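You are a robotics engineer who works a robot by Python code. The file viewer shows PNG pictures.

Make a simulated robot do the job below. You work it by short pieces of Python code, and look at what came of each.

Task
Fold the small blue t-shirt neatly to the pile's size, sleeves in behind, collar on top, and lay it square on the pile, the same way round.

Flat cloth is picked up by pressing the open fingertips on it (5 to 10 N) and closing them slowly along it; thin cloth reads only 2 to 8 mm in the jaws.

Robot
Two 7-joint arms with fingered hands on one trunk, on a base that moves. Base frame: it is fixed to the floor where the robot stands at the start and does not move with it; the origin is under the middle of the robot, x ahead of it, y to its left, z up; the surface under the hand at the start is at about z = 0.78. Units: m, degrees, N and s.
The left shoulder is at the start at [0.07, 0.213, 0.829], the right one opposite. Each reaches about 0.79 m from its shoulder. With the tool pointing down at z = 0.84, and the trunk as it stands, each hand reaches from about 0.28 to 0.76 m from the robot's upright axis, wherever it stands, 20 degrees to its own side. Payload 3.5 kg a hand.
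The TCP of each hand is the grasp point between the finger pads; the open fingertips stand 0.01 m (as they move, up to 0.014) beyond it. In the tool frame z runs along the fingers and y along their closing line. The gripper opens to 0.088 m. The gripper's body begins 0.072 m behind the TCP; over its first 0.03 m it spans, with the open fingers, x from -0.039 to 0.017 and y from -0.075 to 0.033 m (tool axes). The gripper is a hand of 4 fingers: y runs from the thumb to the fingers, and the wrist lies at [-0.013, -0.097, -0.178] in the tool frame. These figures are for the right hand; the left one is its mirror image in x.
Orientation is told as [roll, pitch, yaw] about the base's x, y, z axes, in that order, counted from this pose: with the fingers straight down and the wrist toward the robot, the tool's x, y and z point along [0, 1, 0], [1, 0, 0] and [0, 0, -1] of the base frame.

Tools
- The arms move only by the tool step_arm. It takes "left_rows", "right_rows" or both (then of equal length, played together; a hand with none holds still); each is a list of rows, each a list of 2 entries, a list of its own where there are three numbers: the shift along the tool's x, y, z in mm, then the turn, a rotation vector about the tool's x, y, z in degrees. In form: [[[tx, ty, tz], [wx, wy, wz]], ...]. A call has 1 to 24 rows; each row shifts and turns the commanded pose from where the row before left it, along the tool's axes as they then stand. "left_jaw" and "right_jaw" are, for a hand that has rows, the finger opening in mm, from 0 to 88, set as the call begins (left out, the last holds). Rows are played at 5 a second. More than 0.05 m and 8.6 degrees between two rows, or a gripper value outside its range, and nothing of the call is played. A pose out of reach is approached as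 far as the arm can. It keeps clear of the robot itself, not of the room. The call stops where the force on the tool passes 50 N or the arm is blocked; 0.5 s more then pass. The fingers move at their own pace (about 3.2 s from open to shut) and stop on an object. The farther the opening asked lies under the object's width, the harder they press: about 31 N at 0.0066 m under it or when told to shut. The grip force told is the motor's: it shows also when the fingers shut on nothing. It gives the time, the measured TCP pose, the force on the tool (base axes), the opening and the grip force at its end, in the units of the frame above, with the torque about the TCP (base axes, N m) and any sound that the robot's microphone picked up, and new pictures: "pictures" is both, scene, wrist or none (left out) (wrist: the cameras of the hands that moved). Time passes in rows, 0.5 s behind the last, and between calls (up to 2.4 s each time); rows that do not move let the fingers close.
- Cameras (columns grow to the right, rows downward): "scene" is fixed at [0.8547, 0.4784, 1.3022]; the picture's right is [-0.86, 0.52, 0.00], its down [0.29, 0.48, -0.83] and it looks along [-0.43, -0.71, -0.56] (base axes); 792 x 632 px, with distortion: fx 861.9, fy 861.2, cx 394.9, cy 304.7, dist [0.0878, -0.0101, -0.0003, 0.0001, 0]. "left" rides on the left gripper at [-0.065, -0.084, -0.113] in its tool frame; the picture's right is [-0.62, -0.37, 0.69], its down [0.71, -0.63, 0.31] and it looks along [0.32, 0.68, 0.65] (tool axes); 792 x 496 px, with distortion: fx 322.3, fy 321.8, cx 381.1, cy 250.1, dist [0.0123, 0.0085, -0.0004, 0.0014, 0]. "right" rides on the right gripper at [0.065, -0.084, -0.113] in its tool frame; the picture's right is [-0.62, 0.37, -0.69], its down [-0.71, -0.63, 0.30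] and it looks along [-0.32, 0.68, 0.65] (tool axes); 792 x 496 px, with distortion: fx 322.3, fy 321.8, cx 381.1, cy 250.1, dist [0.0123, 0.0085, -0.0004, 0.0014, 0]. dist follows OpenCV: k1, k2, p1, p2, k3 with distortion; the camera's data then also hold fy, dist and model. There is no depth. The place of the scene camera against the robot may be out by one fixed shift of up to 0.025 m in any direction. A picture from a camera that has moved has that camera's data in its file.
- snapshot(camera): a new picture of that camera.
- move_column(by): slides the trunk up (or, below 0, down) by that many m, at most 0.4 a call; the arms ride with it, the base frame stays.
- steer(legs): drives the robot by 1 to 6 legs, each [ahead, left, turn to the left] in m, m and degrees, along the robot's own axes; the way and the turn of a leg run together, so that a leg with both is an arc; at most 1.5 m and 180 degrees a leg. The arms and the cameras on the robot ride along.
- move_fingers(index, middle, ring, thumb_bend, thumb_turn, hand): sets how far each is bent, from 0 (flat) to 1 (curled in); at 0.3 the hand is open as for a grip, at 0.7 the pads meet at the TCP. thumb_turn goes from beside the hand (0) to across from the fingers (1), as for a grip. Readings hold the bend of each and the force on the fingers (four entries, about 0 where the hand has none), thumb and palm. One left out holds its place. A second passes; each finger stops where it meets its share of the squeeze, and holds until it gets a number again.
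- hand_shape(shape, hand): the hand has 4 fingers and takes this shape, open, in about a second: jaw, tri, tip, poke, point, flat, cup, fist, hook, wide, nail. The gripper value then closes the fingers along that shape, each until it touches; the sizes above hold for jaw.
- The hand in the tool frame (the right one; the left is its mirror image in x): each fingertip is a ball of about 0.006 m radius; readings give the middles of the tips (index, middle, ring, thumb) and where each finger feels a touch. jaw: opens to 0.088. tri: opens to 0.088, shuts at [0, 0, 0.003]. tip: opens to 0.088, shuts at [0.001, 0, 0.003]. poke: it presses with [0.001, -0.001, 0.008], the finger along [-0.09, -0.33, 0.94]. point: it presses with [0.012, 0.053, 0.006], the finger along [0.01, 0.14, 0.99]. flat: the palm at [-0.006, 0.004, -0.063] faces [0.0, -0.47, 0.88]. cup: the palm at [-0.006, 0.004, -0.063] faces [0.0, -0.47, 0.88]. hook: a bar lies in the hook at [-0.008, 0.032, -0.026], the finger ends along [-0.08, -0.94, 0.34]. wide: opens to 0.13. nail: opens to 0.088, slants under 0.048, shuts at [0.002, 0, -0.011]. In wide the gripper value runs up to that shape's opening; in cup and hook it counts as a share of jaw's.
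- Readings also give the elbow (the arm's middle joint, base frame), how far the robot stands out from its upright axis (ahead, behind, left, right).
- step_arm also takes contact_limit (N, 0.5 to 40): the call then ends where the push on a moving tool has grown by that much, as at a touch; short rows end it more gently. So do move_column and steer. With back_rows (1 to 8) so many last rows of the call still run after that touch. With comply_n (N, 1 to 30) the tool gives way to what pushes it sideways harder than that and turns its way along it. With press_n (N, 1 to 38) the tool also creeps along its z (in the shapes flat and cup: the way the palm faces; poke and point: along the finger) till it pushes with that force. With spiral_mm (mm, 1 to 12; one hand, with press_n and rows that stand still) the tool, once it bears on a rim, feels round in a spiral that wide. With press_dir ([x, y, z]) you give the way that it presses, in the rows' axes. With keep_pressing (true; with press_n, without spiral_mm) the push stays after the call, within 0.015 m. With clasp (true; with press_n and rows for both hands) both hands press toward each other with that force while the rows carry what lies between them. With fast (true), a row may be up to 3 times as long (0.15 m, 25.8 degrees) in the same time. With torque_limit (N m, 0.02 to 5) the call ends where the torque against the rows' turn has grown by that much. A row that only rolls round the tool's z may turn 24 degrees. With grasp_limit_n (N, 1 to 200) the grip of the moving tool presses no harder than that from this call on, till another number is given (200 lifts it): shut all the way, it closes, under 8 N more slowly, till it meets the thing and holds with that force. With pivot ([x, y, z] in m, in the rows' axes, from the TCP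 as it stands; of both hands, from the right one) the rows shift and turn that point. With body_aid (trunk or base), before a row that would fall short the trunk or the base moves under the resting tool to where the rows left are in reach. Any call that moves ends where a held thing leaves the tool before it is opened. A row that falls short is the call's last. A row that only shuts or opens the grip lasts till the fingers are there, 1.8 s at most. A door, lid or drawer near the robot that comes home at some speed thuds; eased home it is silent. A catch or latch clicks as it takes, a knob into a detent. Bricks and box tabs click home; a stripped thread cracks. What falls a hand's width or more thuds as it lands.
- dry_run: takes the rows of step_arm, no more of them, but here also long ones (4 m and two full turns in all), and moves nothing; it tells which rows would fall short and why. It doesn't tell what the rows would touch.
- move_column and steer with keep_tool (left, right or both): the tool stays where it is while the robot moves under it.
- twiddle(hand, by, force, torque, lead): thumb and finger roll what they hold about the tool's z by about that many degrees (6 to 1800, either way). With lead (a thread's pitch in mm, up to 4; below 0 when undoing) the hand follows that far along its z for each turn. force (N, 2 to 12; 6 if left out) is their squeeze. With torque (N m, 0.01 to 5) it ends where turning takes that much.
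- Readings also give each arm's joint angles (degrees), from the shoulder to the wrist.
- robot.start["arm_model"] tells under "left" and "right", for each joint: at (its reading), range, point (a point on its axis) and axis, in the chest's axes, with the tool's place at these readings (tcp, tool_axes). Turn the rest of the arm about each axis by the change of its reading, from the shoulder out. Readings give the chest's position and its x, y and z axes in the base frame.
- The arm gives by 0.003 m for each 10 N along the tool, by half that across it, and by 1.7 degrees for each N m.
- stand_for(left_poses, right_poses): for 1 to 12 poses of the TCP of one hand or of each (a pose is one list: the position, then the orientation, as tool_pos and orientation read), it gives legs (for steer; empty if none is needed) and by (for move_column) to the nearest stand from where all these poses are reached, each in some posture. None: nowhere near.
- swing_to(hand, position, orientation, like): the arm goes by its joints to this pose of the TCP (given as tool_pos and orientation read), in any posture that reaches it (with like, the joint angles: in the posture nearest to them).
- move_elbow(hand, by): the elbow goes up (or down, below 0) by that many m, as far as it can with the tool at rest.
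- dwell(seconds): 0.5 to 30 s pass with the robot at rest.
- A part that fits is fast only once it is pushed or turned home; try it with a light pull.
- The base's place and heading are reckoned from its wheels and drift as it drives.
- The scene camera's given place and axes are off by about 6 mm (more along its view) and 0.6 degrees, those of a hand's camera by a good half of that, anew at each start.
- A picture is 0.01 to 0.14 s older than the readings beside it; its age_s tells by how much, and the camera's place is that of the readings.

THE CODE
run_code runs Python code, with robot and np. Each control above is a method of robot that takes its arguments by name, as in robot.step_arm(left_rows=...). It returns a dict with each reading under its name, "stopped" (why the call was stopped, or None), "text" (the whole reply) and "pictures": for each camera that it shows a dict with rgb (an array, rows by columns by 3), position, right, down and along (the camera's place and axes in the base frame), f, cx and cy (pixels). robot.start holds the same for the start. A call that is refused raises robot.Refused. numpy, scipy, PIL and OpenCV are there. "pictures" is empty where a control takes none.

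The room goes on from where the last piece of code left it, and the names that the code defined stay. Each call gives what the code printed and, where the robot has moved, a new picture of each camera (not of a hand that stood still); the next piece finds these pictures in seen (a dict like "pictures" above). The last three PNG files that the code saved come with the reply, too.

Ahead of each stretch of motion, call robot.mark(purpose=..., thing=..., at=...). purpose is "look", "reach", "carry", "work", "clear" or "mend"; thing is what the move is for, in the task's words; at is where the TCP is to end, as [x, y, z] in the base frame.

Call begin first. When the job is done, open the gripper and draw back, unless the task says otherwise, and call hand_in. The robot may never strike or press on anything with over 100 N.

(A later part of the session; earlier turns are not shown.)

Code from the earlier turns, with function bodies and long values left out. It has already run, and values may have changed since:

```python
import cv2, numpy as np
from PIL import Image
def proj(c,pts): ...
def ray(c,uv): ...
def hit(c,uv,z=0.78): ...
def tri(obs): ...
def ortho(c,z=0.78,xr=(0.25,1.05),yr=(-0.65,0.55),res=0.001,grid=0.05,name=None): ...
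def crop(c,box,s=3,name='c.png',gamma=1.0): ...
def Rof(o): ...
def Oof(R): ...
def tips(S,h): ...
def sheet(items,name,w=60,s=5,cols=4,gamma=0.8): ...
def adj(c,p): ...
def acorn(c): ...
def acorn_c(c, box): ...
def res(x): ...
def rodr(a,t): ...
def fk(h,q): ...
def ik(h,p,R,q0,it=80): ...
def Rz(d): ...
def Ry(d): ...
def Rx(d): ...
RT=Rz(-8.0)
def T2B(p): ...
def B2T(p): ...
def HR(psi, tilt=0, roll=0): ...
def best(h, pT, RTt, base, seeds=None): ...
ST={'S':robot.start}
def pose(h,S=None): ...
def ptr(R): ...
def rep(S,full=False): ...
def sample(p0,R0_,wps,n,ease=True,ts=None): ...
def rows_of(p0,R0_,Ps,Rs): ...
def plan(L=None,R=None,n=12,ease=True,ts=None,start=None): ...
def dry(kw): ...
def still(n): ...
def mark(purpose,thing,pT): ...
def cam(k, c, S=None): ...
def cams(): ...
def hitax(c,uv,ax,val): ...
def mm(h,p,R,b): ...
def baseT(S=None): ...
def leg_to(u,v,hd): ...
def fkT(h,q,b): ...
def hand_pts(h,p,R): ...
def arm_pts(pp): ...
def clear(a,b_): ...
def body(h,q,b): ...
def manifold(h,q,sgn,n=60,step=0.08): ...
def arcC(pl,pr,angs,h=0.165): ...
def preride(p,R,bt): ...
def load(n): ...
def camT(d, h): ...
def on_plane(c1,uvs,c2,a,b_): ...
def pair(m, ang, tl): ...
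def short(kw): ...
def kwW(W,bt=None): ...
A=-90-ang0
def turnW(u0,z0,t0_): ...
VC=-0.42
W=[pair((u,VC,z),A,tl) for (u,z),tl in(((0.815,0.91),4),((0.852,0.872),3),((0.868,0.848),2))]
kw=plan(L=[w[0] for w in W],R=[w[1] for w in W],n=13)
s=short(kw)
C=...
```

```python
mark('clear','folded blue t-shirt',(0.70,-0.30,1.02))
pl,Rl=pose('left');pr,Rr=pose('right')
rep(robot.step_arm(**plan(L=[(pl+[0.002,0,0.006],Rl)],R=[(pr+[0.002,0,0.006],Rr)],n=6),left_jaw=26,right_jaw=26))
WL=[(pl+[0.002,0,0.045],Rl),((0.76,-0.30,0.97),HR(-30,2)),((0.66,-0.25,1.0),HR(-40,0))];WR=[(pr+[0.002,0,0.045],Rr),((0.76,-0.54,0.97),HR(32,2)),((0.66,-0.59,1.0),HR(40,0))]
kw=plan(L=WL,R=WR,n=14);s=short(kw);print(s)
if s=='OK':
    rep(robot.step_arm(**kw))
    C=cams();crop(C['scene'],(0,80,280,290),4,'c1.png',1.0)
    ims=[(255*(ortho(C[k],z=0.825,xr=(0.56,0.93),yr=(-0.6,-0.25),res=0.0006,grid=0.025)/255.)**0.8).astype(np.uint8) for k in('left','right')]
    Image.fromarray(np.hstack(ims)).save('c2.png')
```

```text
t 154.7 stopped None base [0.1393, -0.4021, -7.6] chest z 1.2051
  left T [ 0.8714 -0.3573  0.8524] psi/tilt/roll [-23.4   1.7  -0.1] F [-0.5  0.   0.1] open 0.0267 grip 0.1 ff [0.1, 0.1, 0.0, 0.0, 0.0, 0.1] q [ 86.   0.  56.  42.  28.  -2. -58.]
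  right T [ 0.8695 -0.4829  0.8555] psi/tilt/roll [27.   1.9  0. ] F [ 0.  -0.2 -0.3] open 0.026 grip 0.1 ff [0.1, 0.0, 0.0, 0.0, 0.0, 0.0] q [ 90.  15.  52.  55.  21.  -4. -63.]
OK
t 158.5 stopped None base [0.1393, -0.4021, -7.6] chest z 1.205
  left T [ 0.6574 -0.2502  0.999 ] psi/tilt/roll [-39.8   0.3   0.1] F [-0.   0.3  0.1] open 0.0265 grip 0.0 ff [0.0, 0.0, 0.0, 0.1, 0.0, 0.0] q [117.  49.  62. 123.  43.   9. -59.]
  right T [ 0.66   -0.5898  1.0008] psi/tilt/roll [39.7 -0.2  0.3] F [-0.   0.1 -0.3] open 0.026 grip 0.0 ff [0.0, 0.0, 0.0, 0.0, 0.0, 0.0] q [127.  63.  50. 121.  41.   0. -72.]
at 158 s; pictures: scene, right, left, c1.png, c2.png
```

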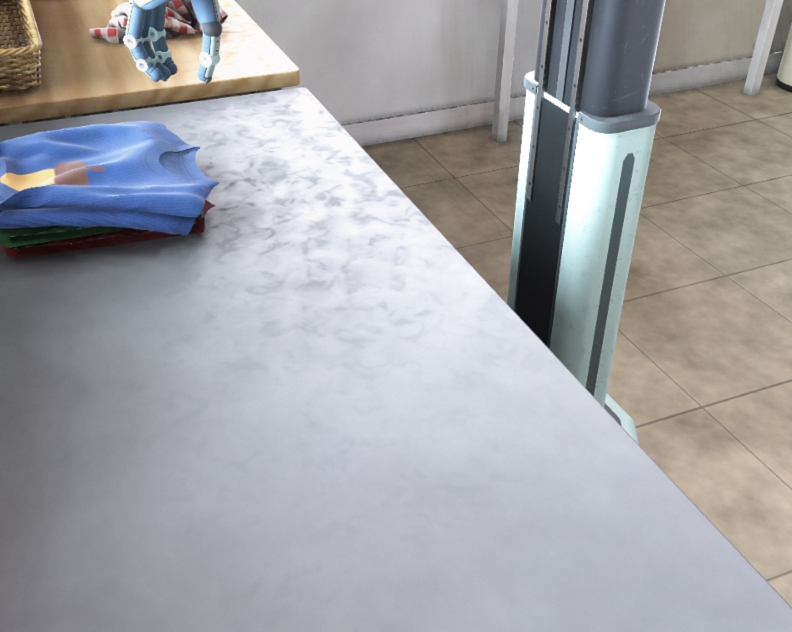

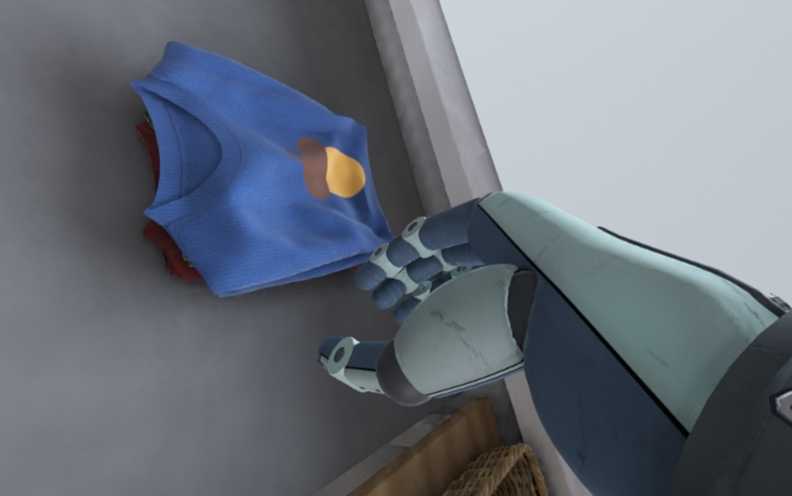

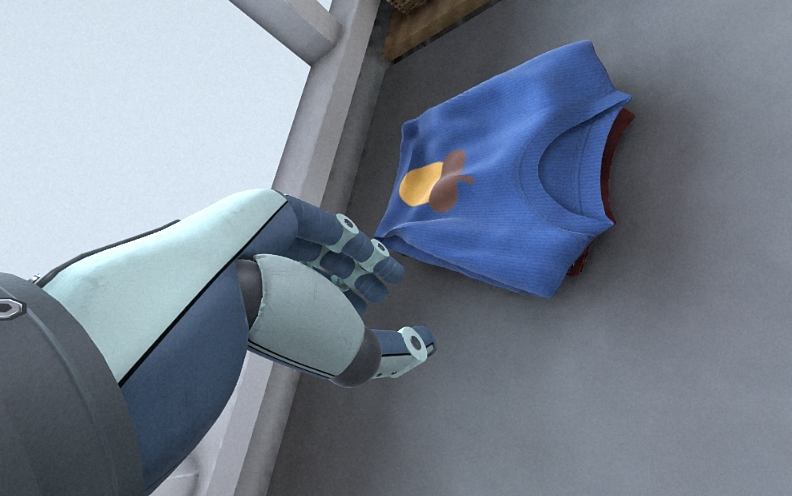

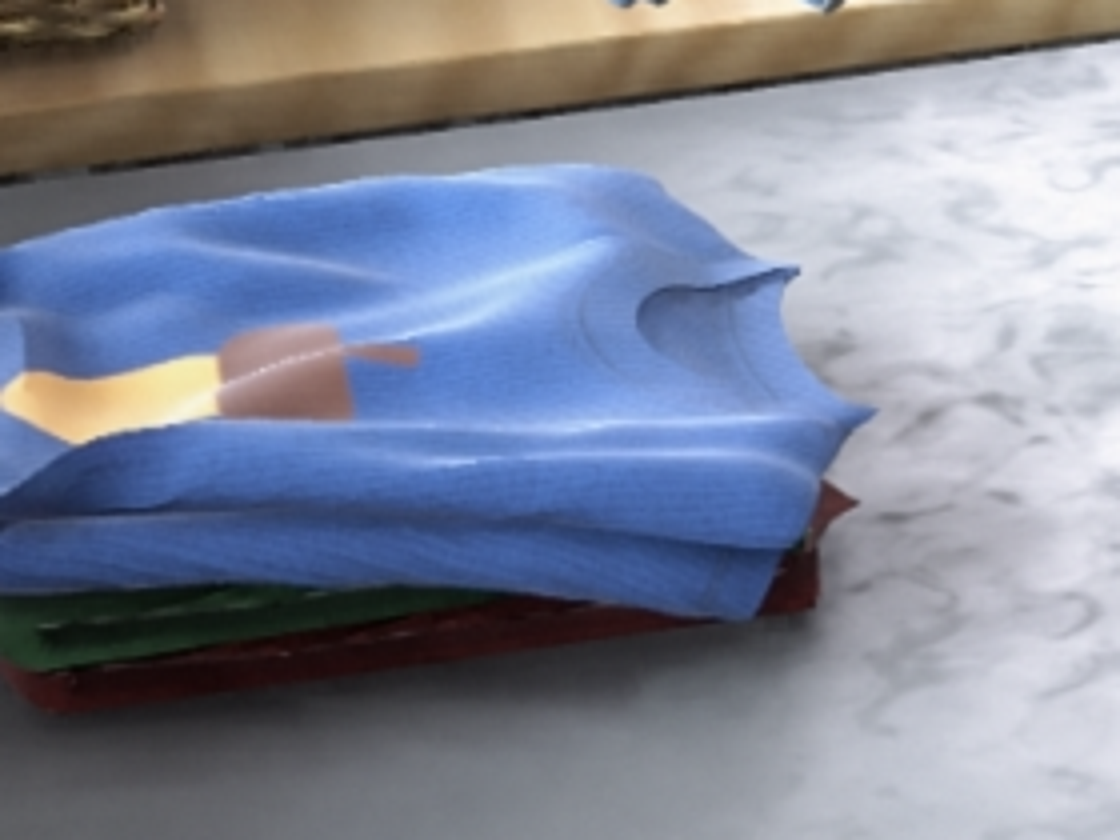

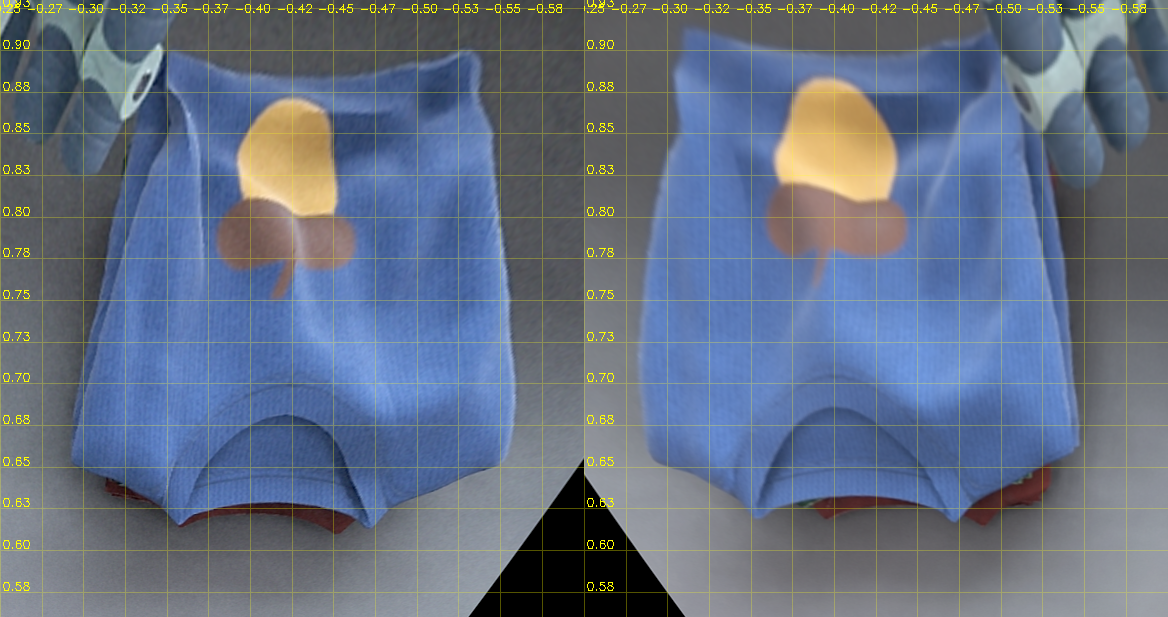

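```python
crop(C['left'],(370,20,660,310),4,'c1.png',0.7);crop(C['right'],(110,20,410,320),4,'c2.png',0.7)
print('tipL',tri([(C['scene'],(219,182.5)),(C['left'],(614,224)),(C['right'],(131,83))]))
print('tipR',tri([(C['scene'],(199.5,147.5)),(C['left'],(632,97)),(C['right'],(144,211))]))
print('stem',tri([(C['scene'],(104,169)),(C['left'],(473,182))]))
print('shL',tri([(C['scene'],(198,215)),(C['left'],(552,296))]),tri([(C['left'],(552,296)),(C['right'],(170,42))]))
print('shR',tri([(C['scene'],(164,124)),(C['left'],(590,41)),(C['right'],(219,296))]))
for uv in((187,234),(195,217),(160,212.5),(120,210),(80,208),(160,228),(120,226),(80,226),(160,198),(120,195)):
    print(uv,[hitax(C['scene'],uv,1,v)[[0,2]].round(3) for v in(-0.295,-0.305,-0.315,-0.325)])
print('wood top edge',tri([(C['scene'],(298,70)),(cam('scene',C['scene'] if False else seen['scene']),(298,70.0001))])[0] if False else hitax(C['scene'],(298,70),1,-0.745),hitax(C['scene'],(298,85),1,-0.745))
```

```text
tipL (array([ 0.6172, -0.3551,  0.8251]), [0.0015533388818253437, 0.0028643291029280655, 0.00297275727973881])
tipR (array([ 0.6157, -0.471 ,  0.8225]), [0.0015897681678451962, 0.0027682109375651814, 0.0027111600929042635])
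stem (array([ 0.7399, -0.4046,  0.8403]), [0.00016674570252230318, 0.0001667457025221879])
shL (array([ 0.6554, -0.2957,  0.8162]), [0.000393814320388089, 0.00039381432038812275]) (array([ 0.6532, -0.294 ,  0.8259]), [0.0015768845709367766, 0.0015768845709368913])
shR (array([ 0.6521, -0.5453,  0.8307]), [0.006299683916754136, 0.0025249297710028505, 0.008602537173927149])
(187, 234) [array([0.671, 0.795]), array([0.67, 0.79]), array([0.669, 0.784]), array([0.667, 0.779])]
(195, 217) [array([0.66 , 0.815]), array([0.658, 0.81 ]), array([0.657, 0.804]), array([0.655, 0.799])]
(160, 212.5) [array([0.697, 0.828]), array([0.696, 0.823]), array([0.695, 0.818]), array([0.694, 0.813])]
(120, 210) [array([0.738, 0.839]), array([0.737, 0.834]), array([0.737, 0.829]), array([0.736, 0.824])]
(80, 208) [array([0.777, 0.849]), array([0.777, 0.844]), array([0.777, 0.839]), array([0.777, 0.834])]
(160, 228) [array([0.7  , 0.809]), array([0.699, 0.804]), array([0.698, 0.798]), array([0.697, 0.793])]
(120, 226) [array([0.741, 0.82 ]), array([0.74 , 0.815]), array([0.74 , 0.809]), array([0.739, 0.804])]
(80, 226) [array([0.781, 0.828]), array([0.781, 0.823]), array([0.781, 0.818]), array([0.781, 0.813])]
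(160, 198) [array([0.694, 0.845]), array([0.693, 0.84 ]), array([0.692, 0.836]), array([0.691, 0.831])]
(120, 195) [array([0.735, 0.857]), array([0.734, 0.852]), array([0.733, 0.847]), array([0.733, 0.842])]
wood top edge [ 0.3959 -0.745   0.8091] [ 0.3976 -0.745   0.7844]
at 158 s; pictures: c1.png, c2.png
```

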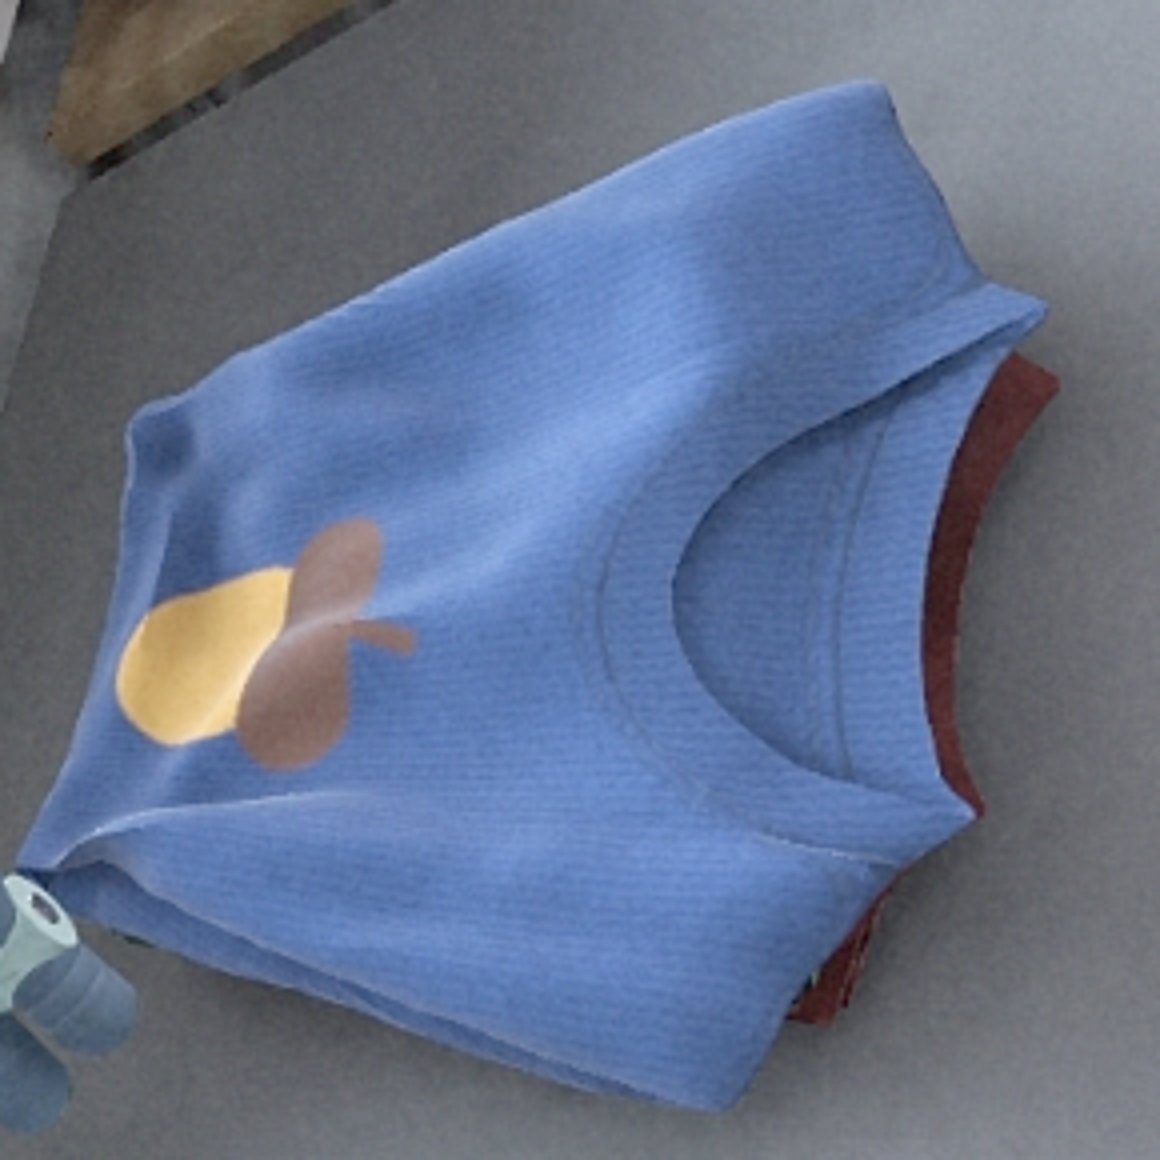

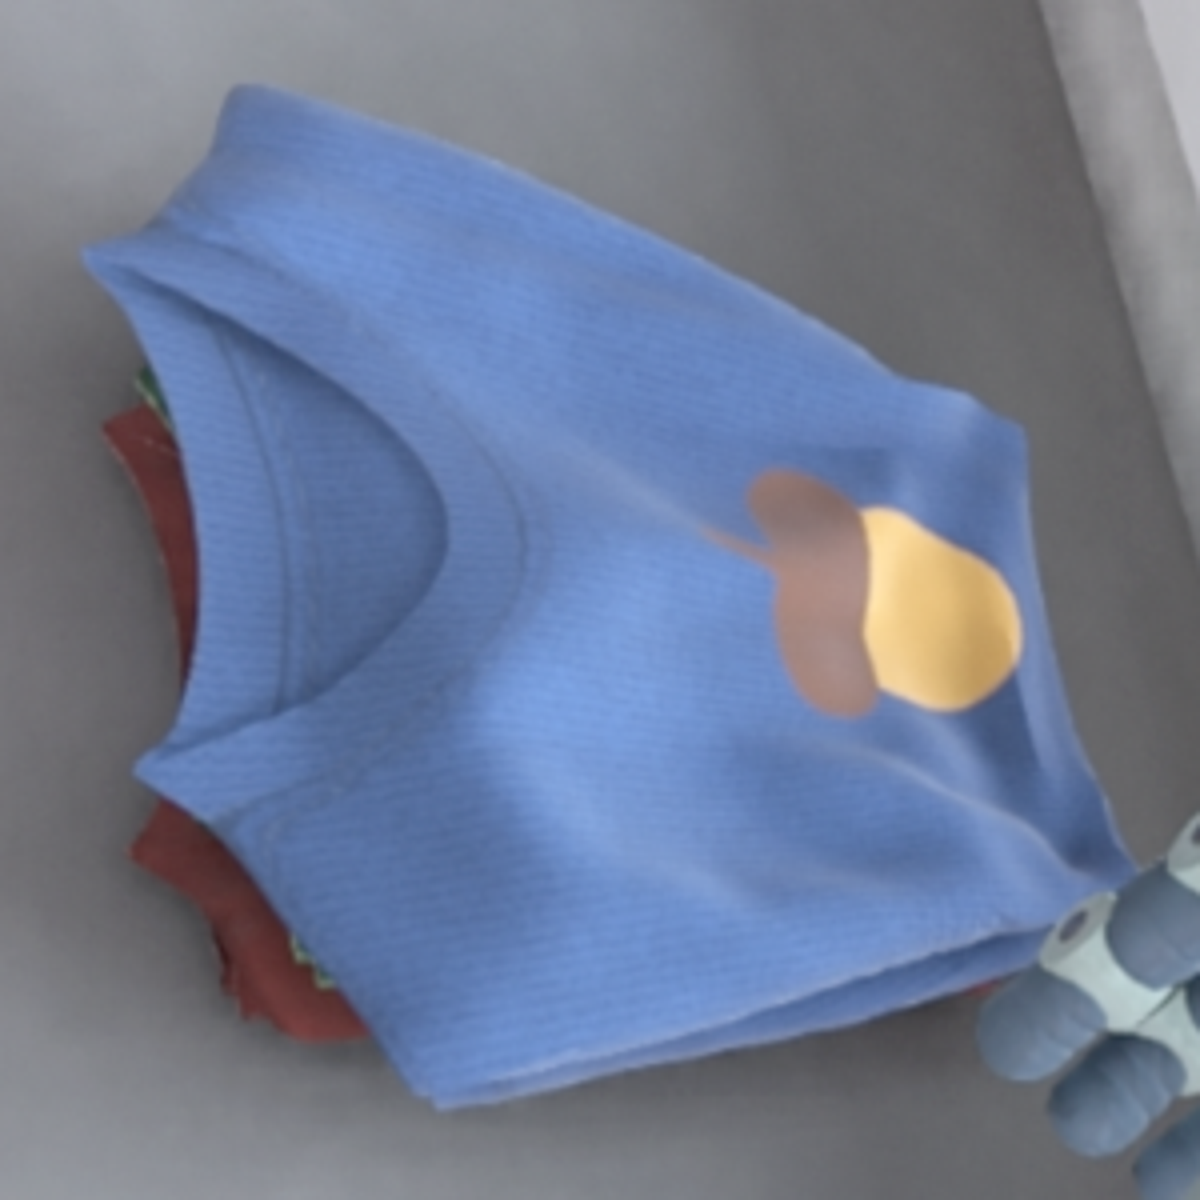

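```python
mark('mend','sides of the blue t-shirt',(0.69,-0.21,0.79))
robot.hand_shape(shape='flat',hand='left');S=rep(robot.hand_shape(shape='flat',hand='right'))
FT={h:np.array(S[h+'_fingertips']) for h in('left','right')};print(FT)
def at_tips(h,p,R): return (np.array(p)-R@FT[h][:3].mean(0),R)
for h,p,R in(('left',(0.69,-0.275,0.82),HR(-88,14)),('right',(0.69,-0.565,0.823),HR(88,14))):
    t,_=at_tips(h,p,R);print(h,t,'tips',(t+FT[h]@R.T).round(3).tolist(),'cam',(t+R@np.array([0.065*(1 if h=='right' else -1),-0.084,-0.113])).round(3),'wrist',(t+R@np.array([0,-0.097,-0.178])).round(3))
```

```text
t 160.3 stopped None base [0.1393, -0.4021, -7.6] chest z 1.205
  left T [ 0.6576 -0.2504  0.9994] psi/tilt/roll [-39.7   0.3   0.1] F [-0.1  0.2 -0.1] open 0.0 grip 0.0 ff [0.0, 0.0, 0.0, 0.0, 0.1, 0.0] q [117.  49.  62. 123.  43.   9. -59.]
  right T [ 0.6597 -0.5894  1.0013] psi/tilt/roll [39.7 -0.2  0.3] F [ 0.1  0.  -0.3] open 0.0805 grip 0.0 ff [0.1, 0.0, 0.1, 0.0, 0.1, 0.0] q [127.  63.  50. 121.  41.   0. -72.]
{'left': array([[-0.01  ,  0.0812, -0.0213],
       [ 0.0088,  0.089 , -0.0161],
       [ 0.0265,  0.0817, -0.02  ],
       [-0.0337,  0.0473, -0.0397]]), 'right': array([[ 0.009 ,  0.0792, -0.018 ],
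       [-0.009 ,  0.0834, -0.0108],
       [-0.0273,  0.0757, -0.014 ],
       [ 0.0371,  0.046 , -0.0395]])}
left [ 0.6789 -0.1985  0.7811] tips [[0.671, -0.272, 0.821], [0.691, -0.281, 0.818], [0.708, -0.272, 0.82], [0.646, -0.236, 0.831]] cam [ 0.61  -0.092  0.87 ] wrist [ 0.674 -0.061  0.93 ]
right [ 0.6783 -0.6383  0.7899] tips [[0.672, -0.565, 0.827], [0.69, -0.56, 0.821], [0.708, -0.569, 0.822], [0.642, -0.602, 0.839]] cam [ 0.61  -0.745  0.879] wrist [ 0.674 -0.775  0.939]
at 160 s; pictures: scene, right, left
```

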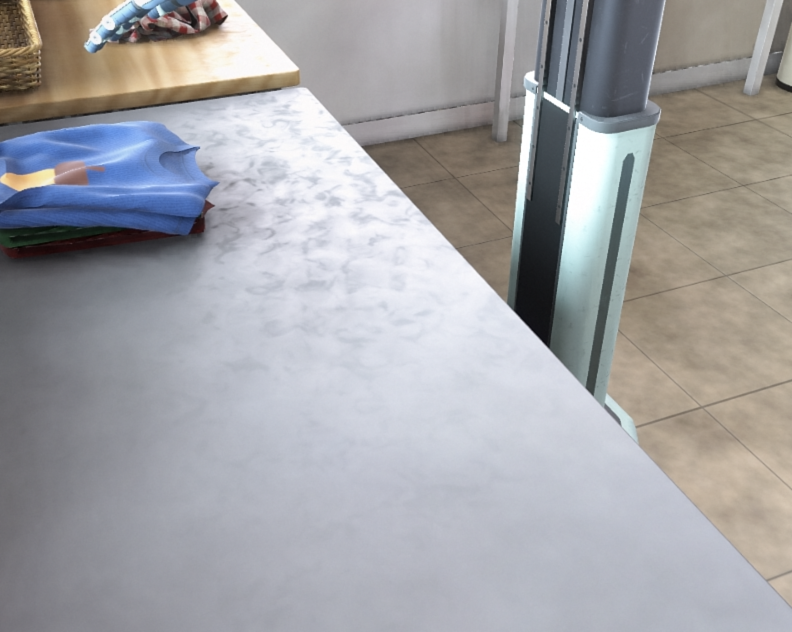

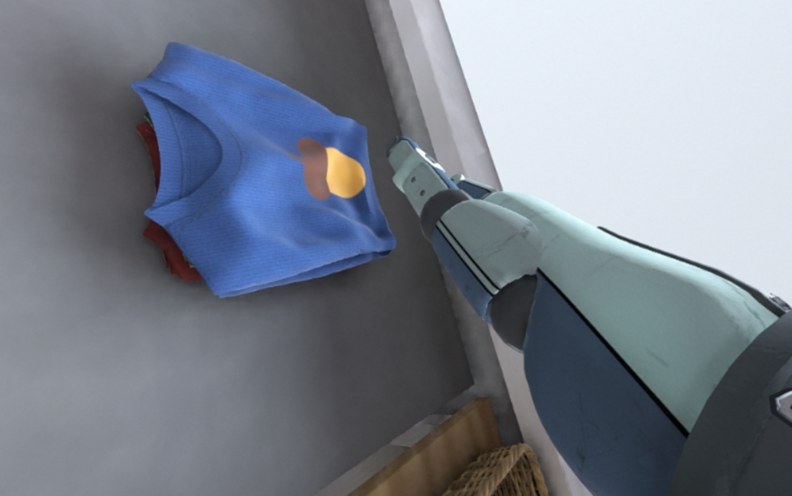

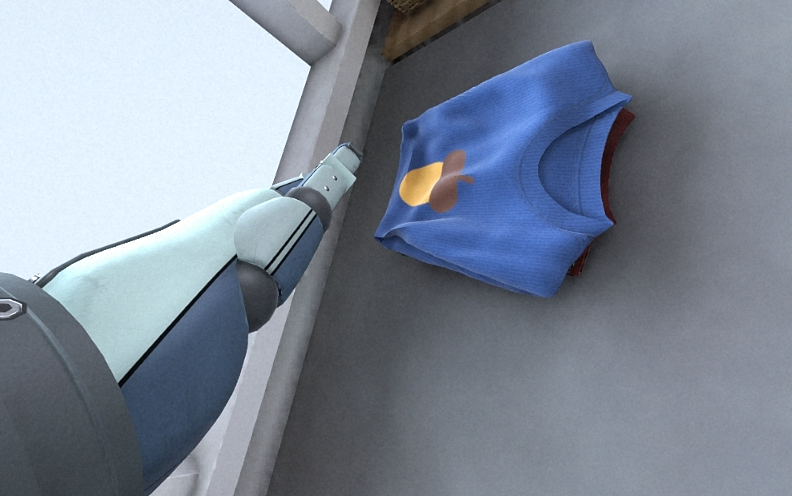

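```python
FT['right']=FT['left']*[-1,1,1]
def FL(p,tl=14,rl=0,psi=-88): return at_tips('left',p,Rz(0)@Ry(-rl)@HR(psi,tl))
def FR(p,tl=14,rl=0,psi=88): return at_tips('right',p,Ry(-rl)@HR(psi,tl))
tL=FL((0.689,-0.272,0.818),rl=6);tR=FR((0.689,-0.572,0.822),rl=6)
print((tL[0]+FT['left']@tL[1].T).round(3),(tR[0]+FT['right']@tR[1].T).round(3))
WL=[((0.67,-0.195,0.89),HR(-68,8)),tL];WR=[((0.67,-0.645,0.895),HR(68,8)),tR]
kw=plan(L=WL,R=WR,n=14);s=short(kw);print(s)
s2=short(plan(L=WL+[FL((0.689,-0.36,0.823)),FL((0.60,-0.36,0.825))],R=WR+[FR((0.689,-0.478,0.827)),FR((0.60,-0.478,0.829))],n=24));print(s2)
if s=='OK' and s2=='OK':
    mark('mend','sides of the blue t-shirt',tL[0])
    rep(robot.step_arm(**kw));print(ST['S']['right_fingertips'])
    C=cams();crop(C['scene'],(0,80,330,330),3,'c1.png',1.0)
```

```text
[[ 0.67  -0.269  0.817]
 [ 0.69  -0.278  0.816]
 [ 0.707 -0.269  0.82 ]
 [ 0.645 -0.233  0.824]] [[ 0.67  -0.575  0.821]
 [ 0.69  -0.566  0.82 ]
 [ 0.707 -0.575  0.824]
 [ 0.645 -0.611  0.828]]
OK
OK
t 163.6 stopped None base [0.1393, -0.4021, -7.6] chest z 1.2065
  left T [ 0.6811 -0.1949  0.7774] psi/tilt/roll [-89.4  14.    5.9] F [-0.6 -0.2  0.1] open 0.0 grip 0.0 ff [0.0, 0.1, 0.0, 0.0, 0.0, 0.0] q [  79.   43.   50.   73.    1.  -39. -129.]
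  right T [ 0.6831 -0.6494  0.7823] psi/tilt/roll [89.5 13.7 -6.2] F [ 0.1  0.1 -0.3] open 0.0 grip 0.1 ff [0.0, 0.1, 0.0, 0.1, 0.0, 0.0] q [  80.   48.   44.   65.   -6.  -50. -129.]
[[0.0097, 0.0809, -0.0207], [-0.0096, 0.0857, -0.0135], [-0.0272, 0.0821, -0.0204], [0.0352, 0.0466, -0.0398]]
at 164 s; pictures: scene, right, left, c1.png
```

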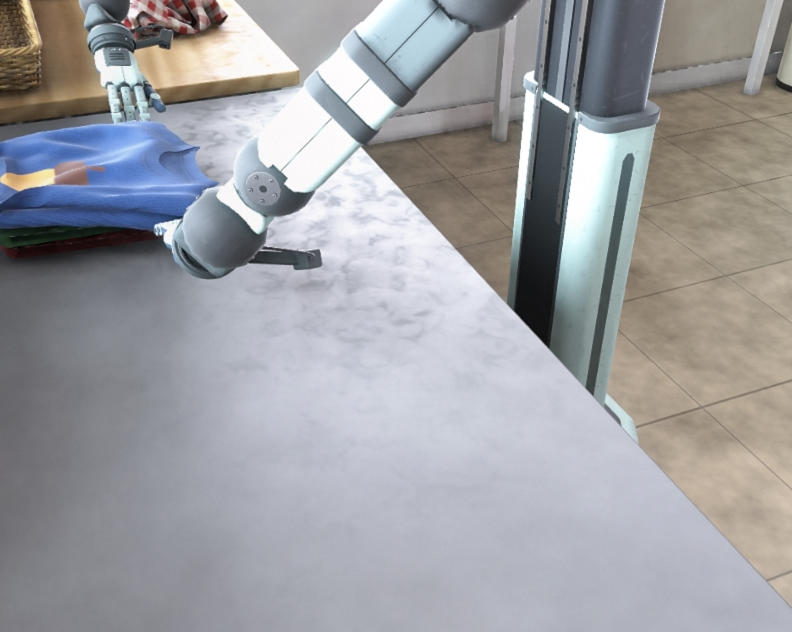

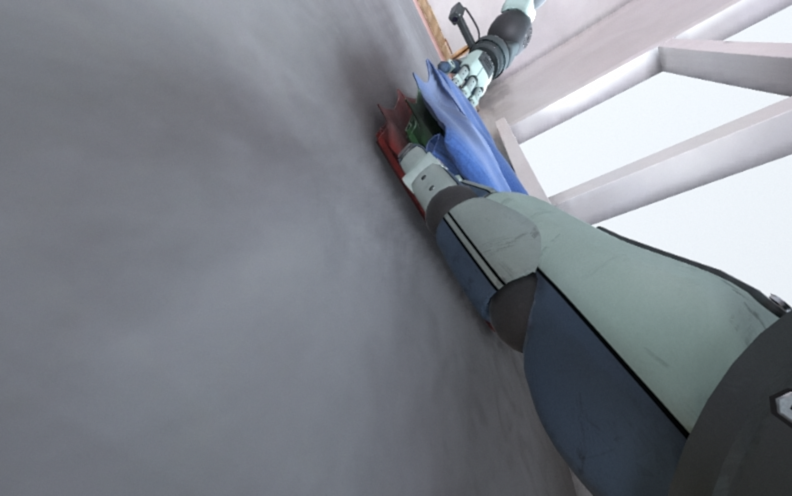

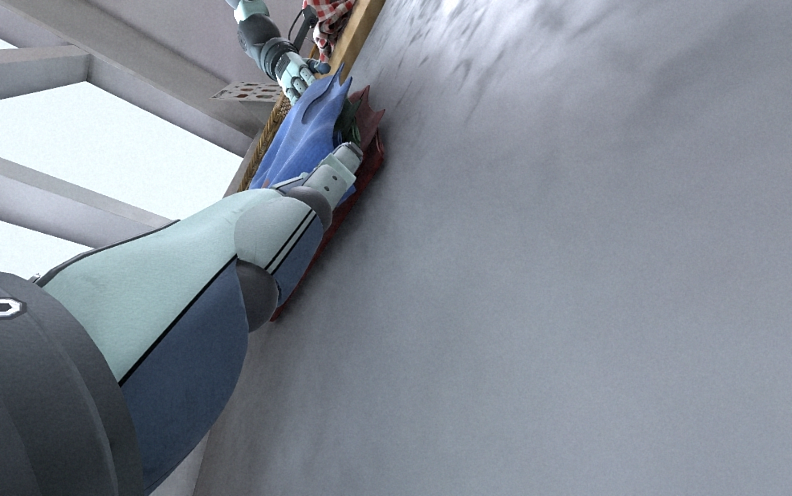

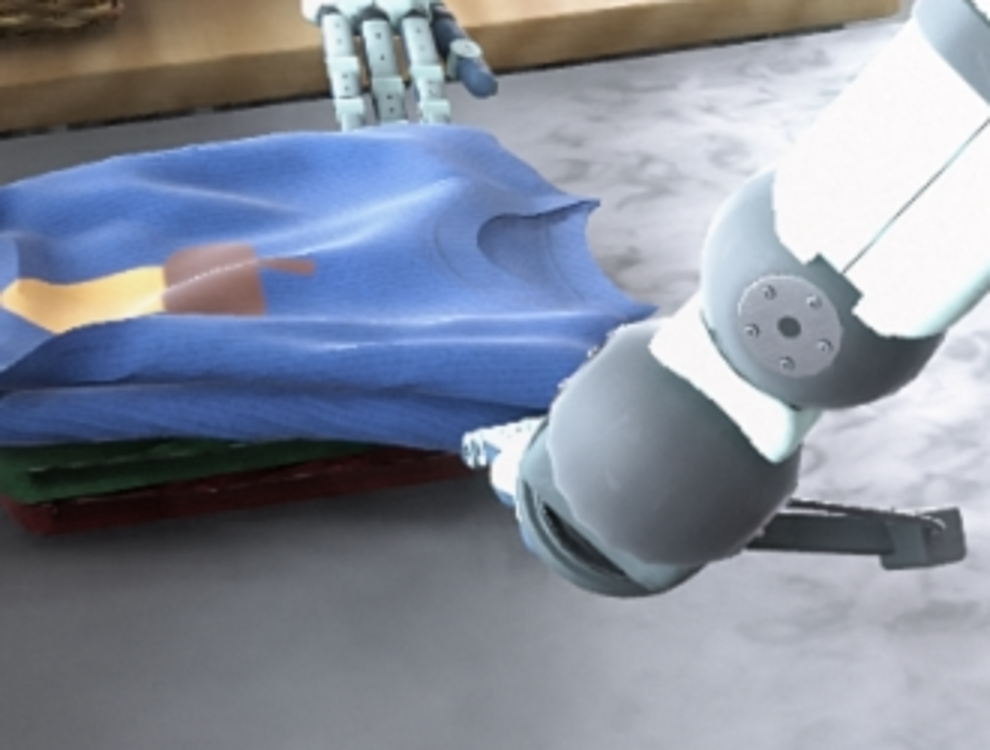

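```python
C=cams()
for h in ('left','right'):
    print(h,pose(h)[0], ptr(pose(h)[1]) if False else '')
from PIL import Image
Image.fromarray(C['scene']['rgb']).save('c1.png')
Image.fromarray(C['left']['rgb']).save('c2.png')
Image.fromarray(C['right']['rgb']).save('c3.png')
```

```text
left [ 0.6811 -0.1949  0.7774] 
right [ 0.6831 -0.6494  0.7823] 
at 164 s; pictures: c1.png, c2.png, c3.png
```

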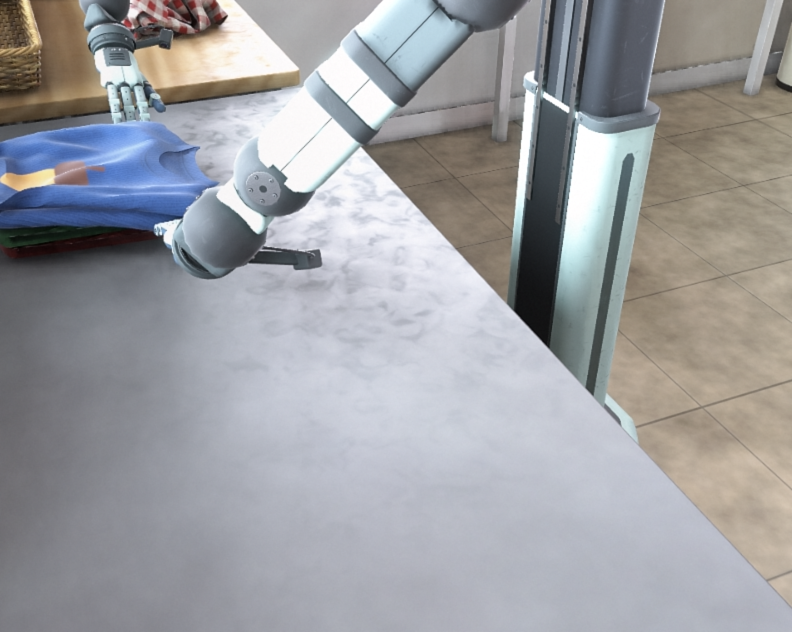

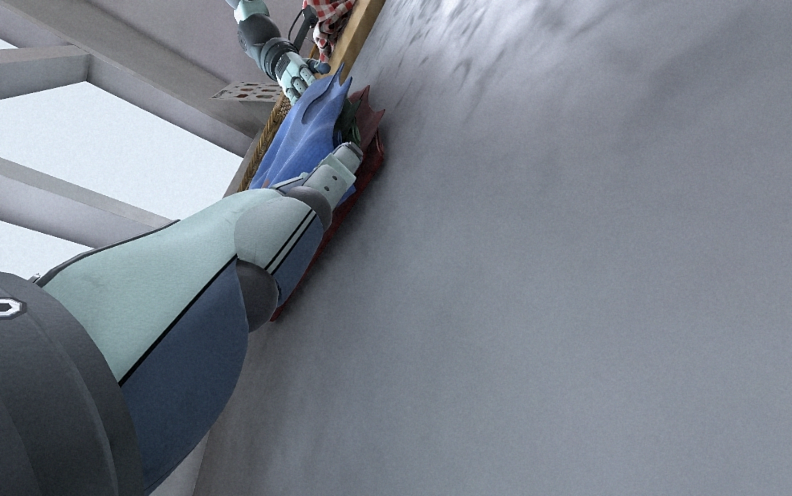

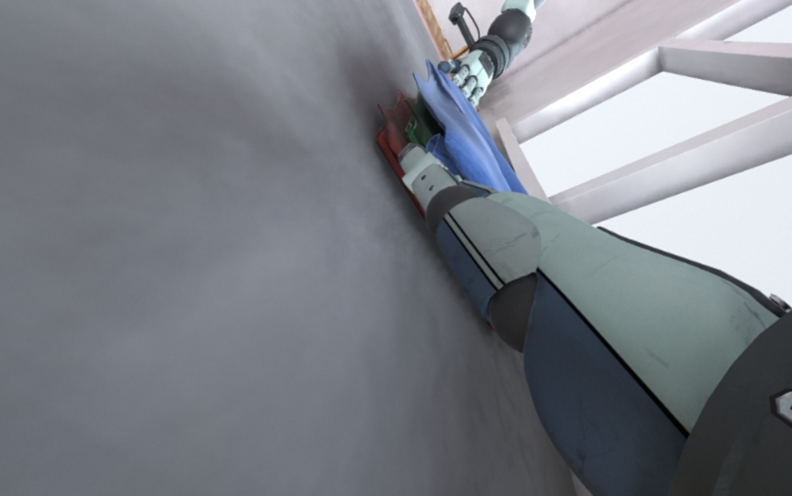

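```python
crop(C['scene'],(0,90,260,290),4,'c1.png',0.8)
crop(C['left'],(240,40,420,240),5,'c2.png',0.7)
crop(C['right'],(360,40,540,240),5,'c3.png',0.7)
S=ST['S']
for h in('left','right'): print(h,(tips(S,h)@RT).round(3))
```

```text
left [[ 0.67  -0.269  0.817]
 [ 0.689 -0.277  0.815]
 [ 0.706 -0.268  0.819]
 [ 0.644 -0.232  0.824]]
right [[ 0.672 -0.575  0.82 ]
 [ 0.692 -0.57   0.817]
 [ 0.709 -0.575  0.824]
 [ 0.644 -0.612  0.828]]
at 164 s; pictures: c1.png, c2.png, c3.png
```

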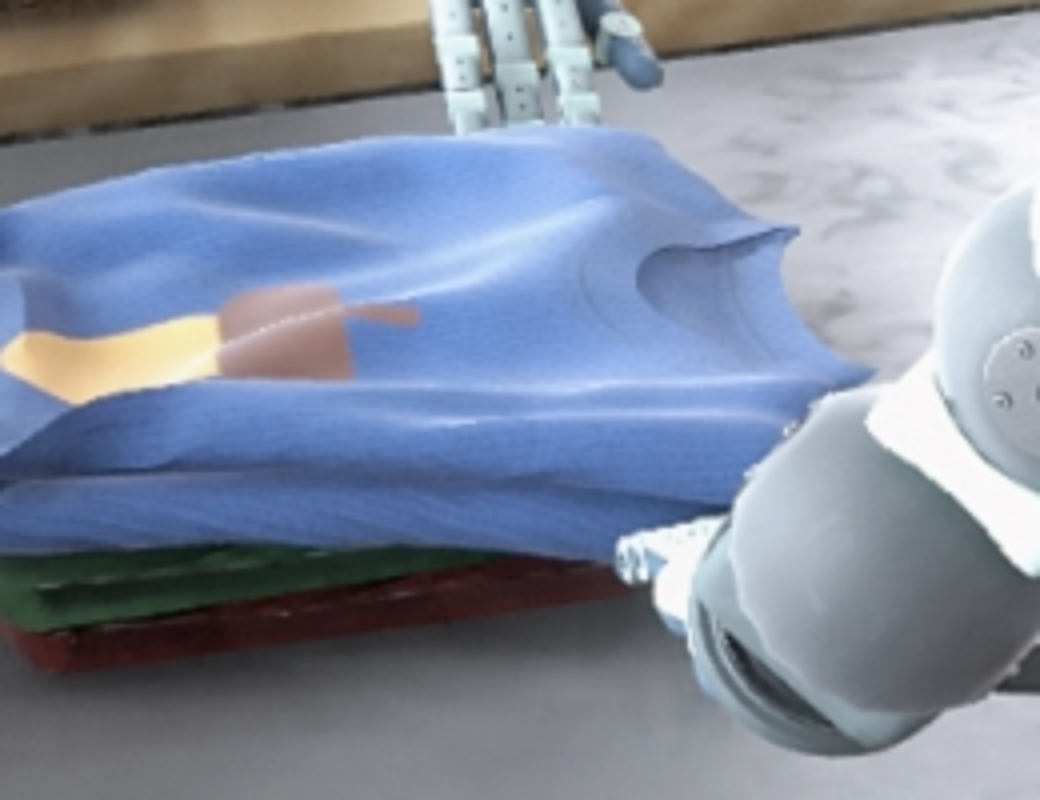

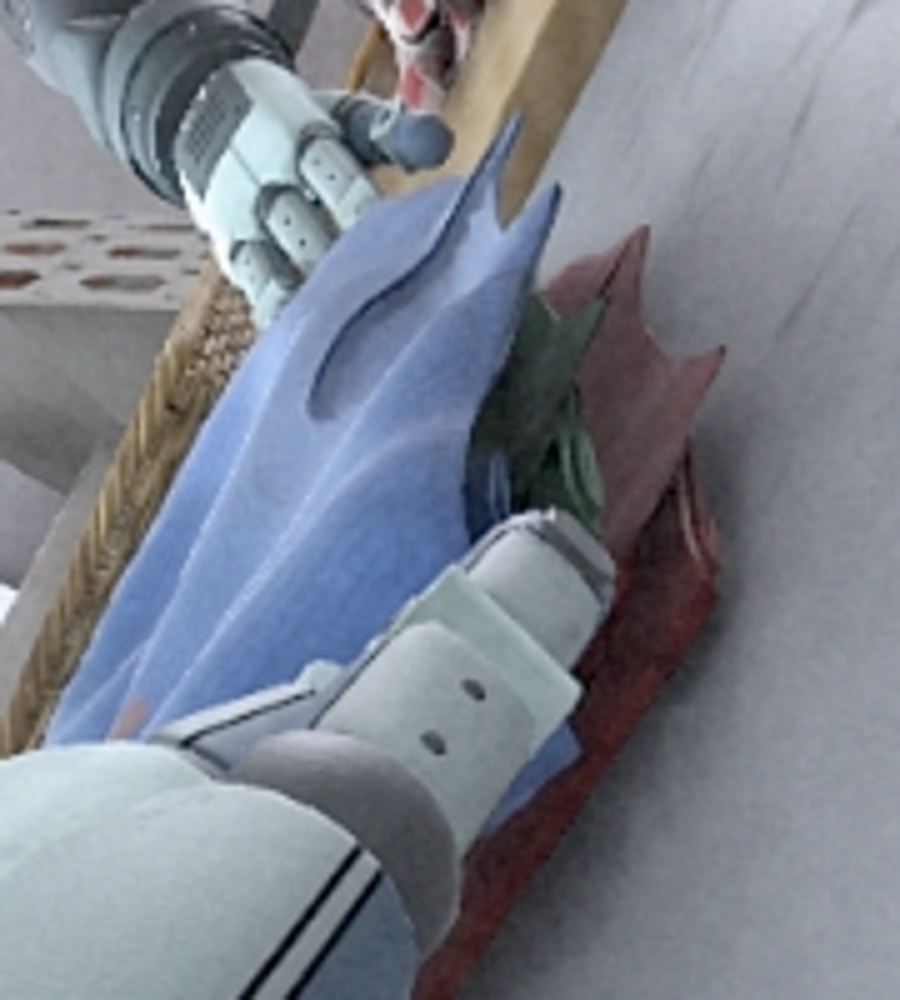

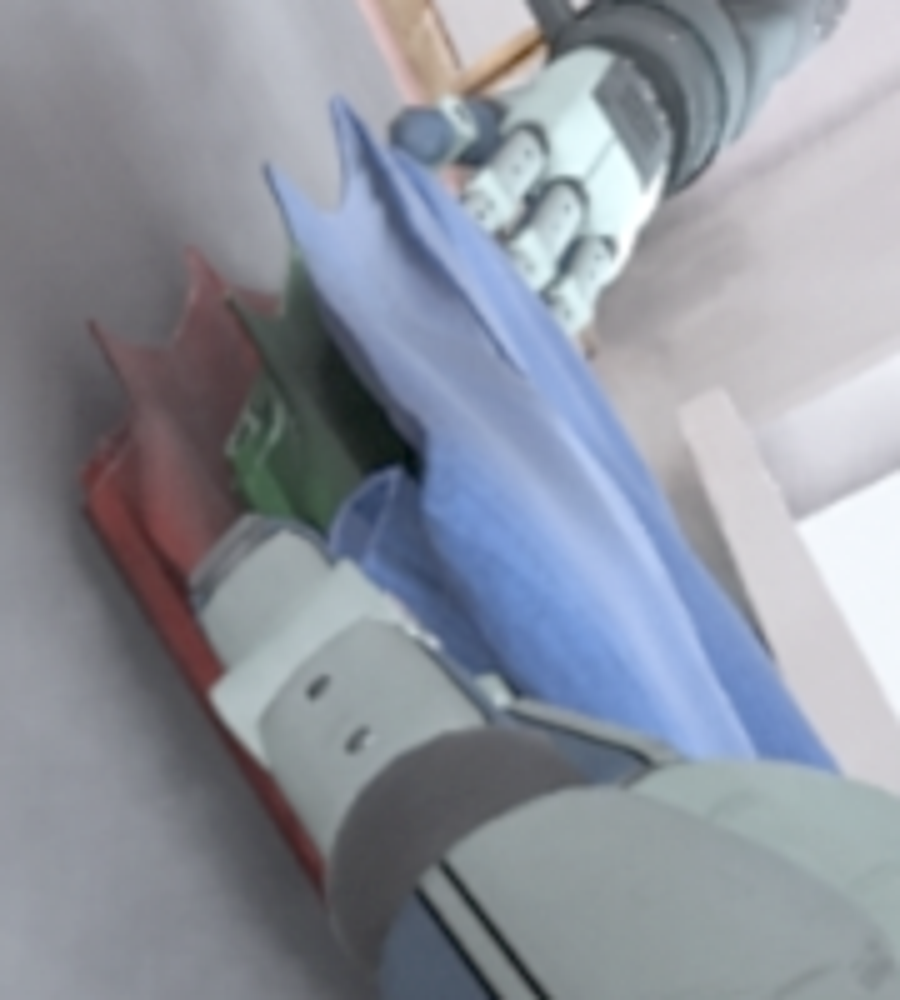

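```python
mark('mend','small blue t-shirt: tuck its side folds back in',FL((0.689,-0.335,0.822),rl=3)[0])
kw=plan(L=[FL((0.689,-0.335,0.822),rl=3)],R=[FR((0.689,-0.507,0.826),rl=3)],n=12)
print(short(kw))
S=rep(robot.step_arm(**kw,contact_limit=8))
C=cams()
crop(C['scene'],(0,90,260,290),4,'c1.png',0.8)
crop(C['left'],(200,0,460,260),4,'c2.png',0.7)
crop(C['right'],(320,0,580,260),4,'c3.png',0.7)
```

```text
OK
t 166.3 stopped stopped in row 9 (left hand): the force on the tool changed by as much as was asked; the commanded pose now lies on the row's line, as far along as the tool got base [0.1393, -0.4021, -7.6] chest z 1.2057
  left T [ 0.6812 -0.2331  0.7813] psi/tilt/roll [-89.2  14.3   4. ] F [-0.6  2.2  0.1] open 0.0 grip 0.0 ff [0.0, 0.0, 0.0, 0.0, 0.0, 0.0] q [  79.   39.   51.   75.    1.  -36. -125.]
  right T [ 0.6809 -0.6102  0.7856] psi/tilt/roll [88.9 14.5 -4.3] F [ 0.1 -1.5 -0.1] open 0.0 grip 0.1 ff [0.0, 0.0, 0.0, 0.0, 0.0, 0.0] q [  81.   47.   46.   70.   -2.  -46. -128.]
at 167 s; pictures: scene, right, left, c1.png, c2.png, c3.png
```

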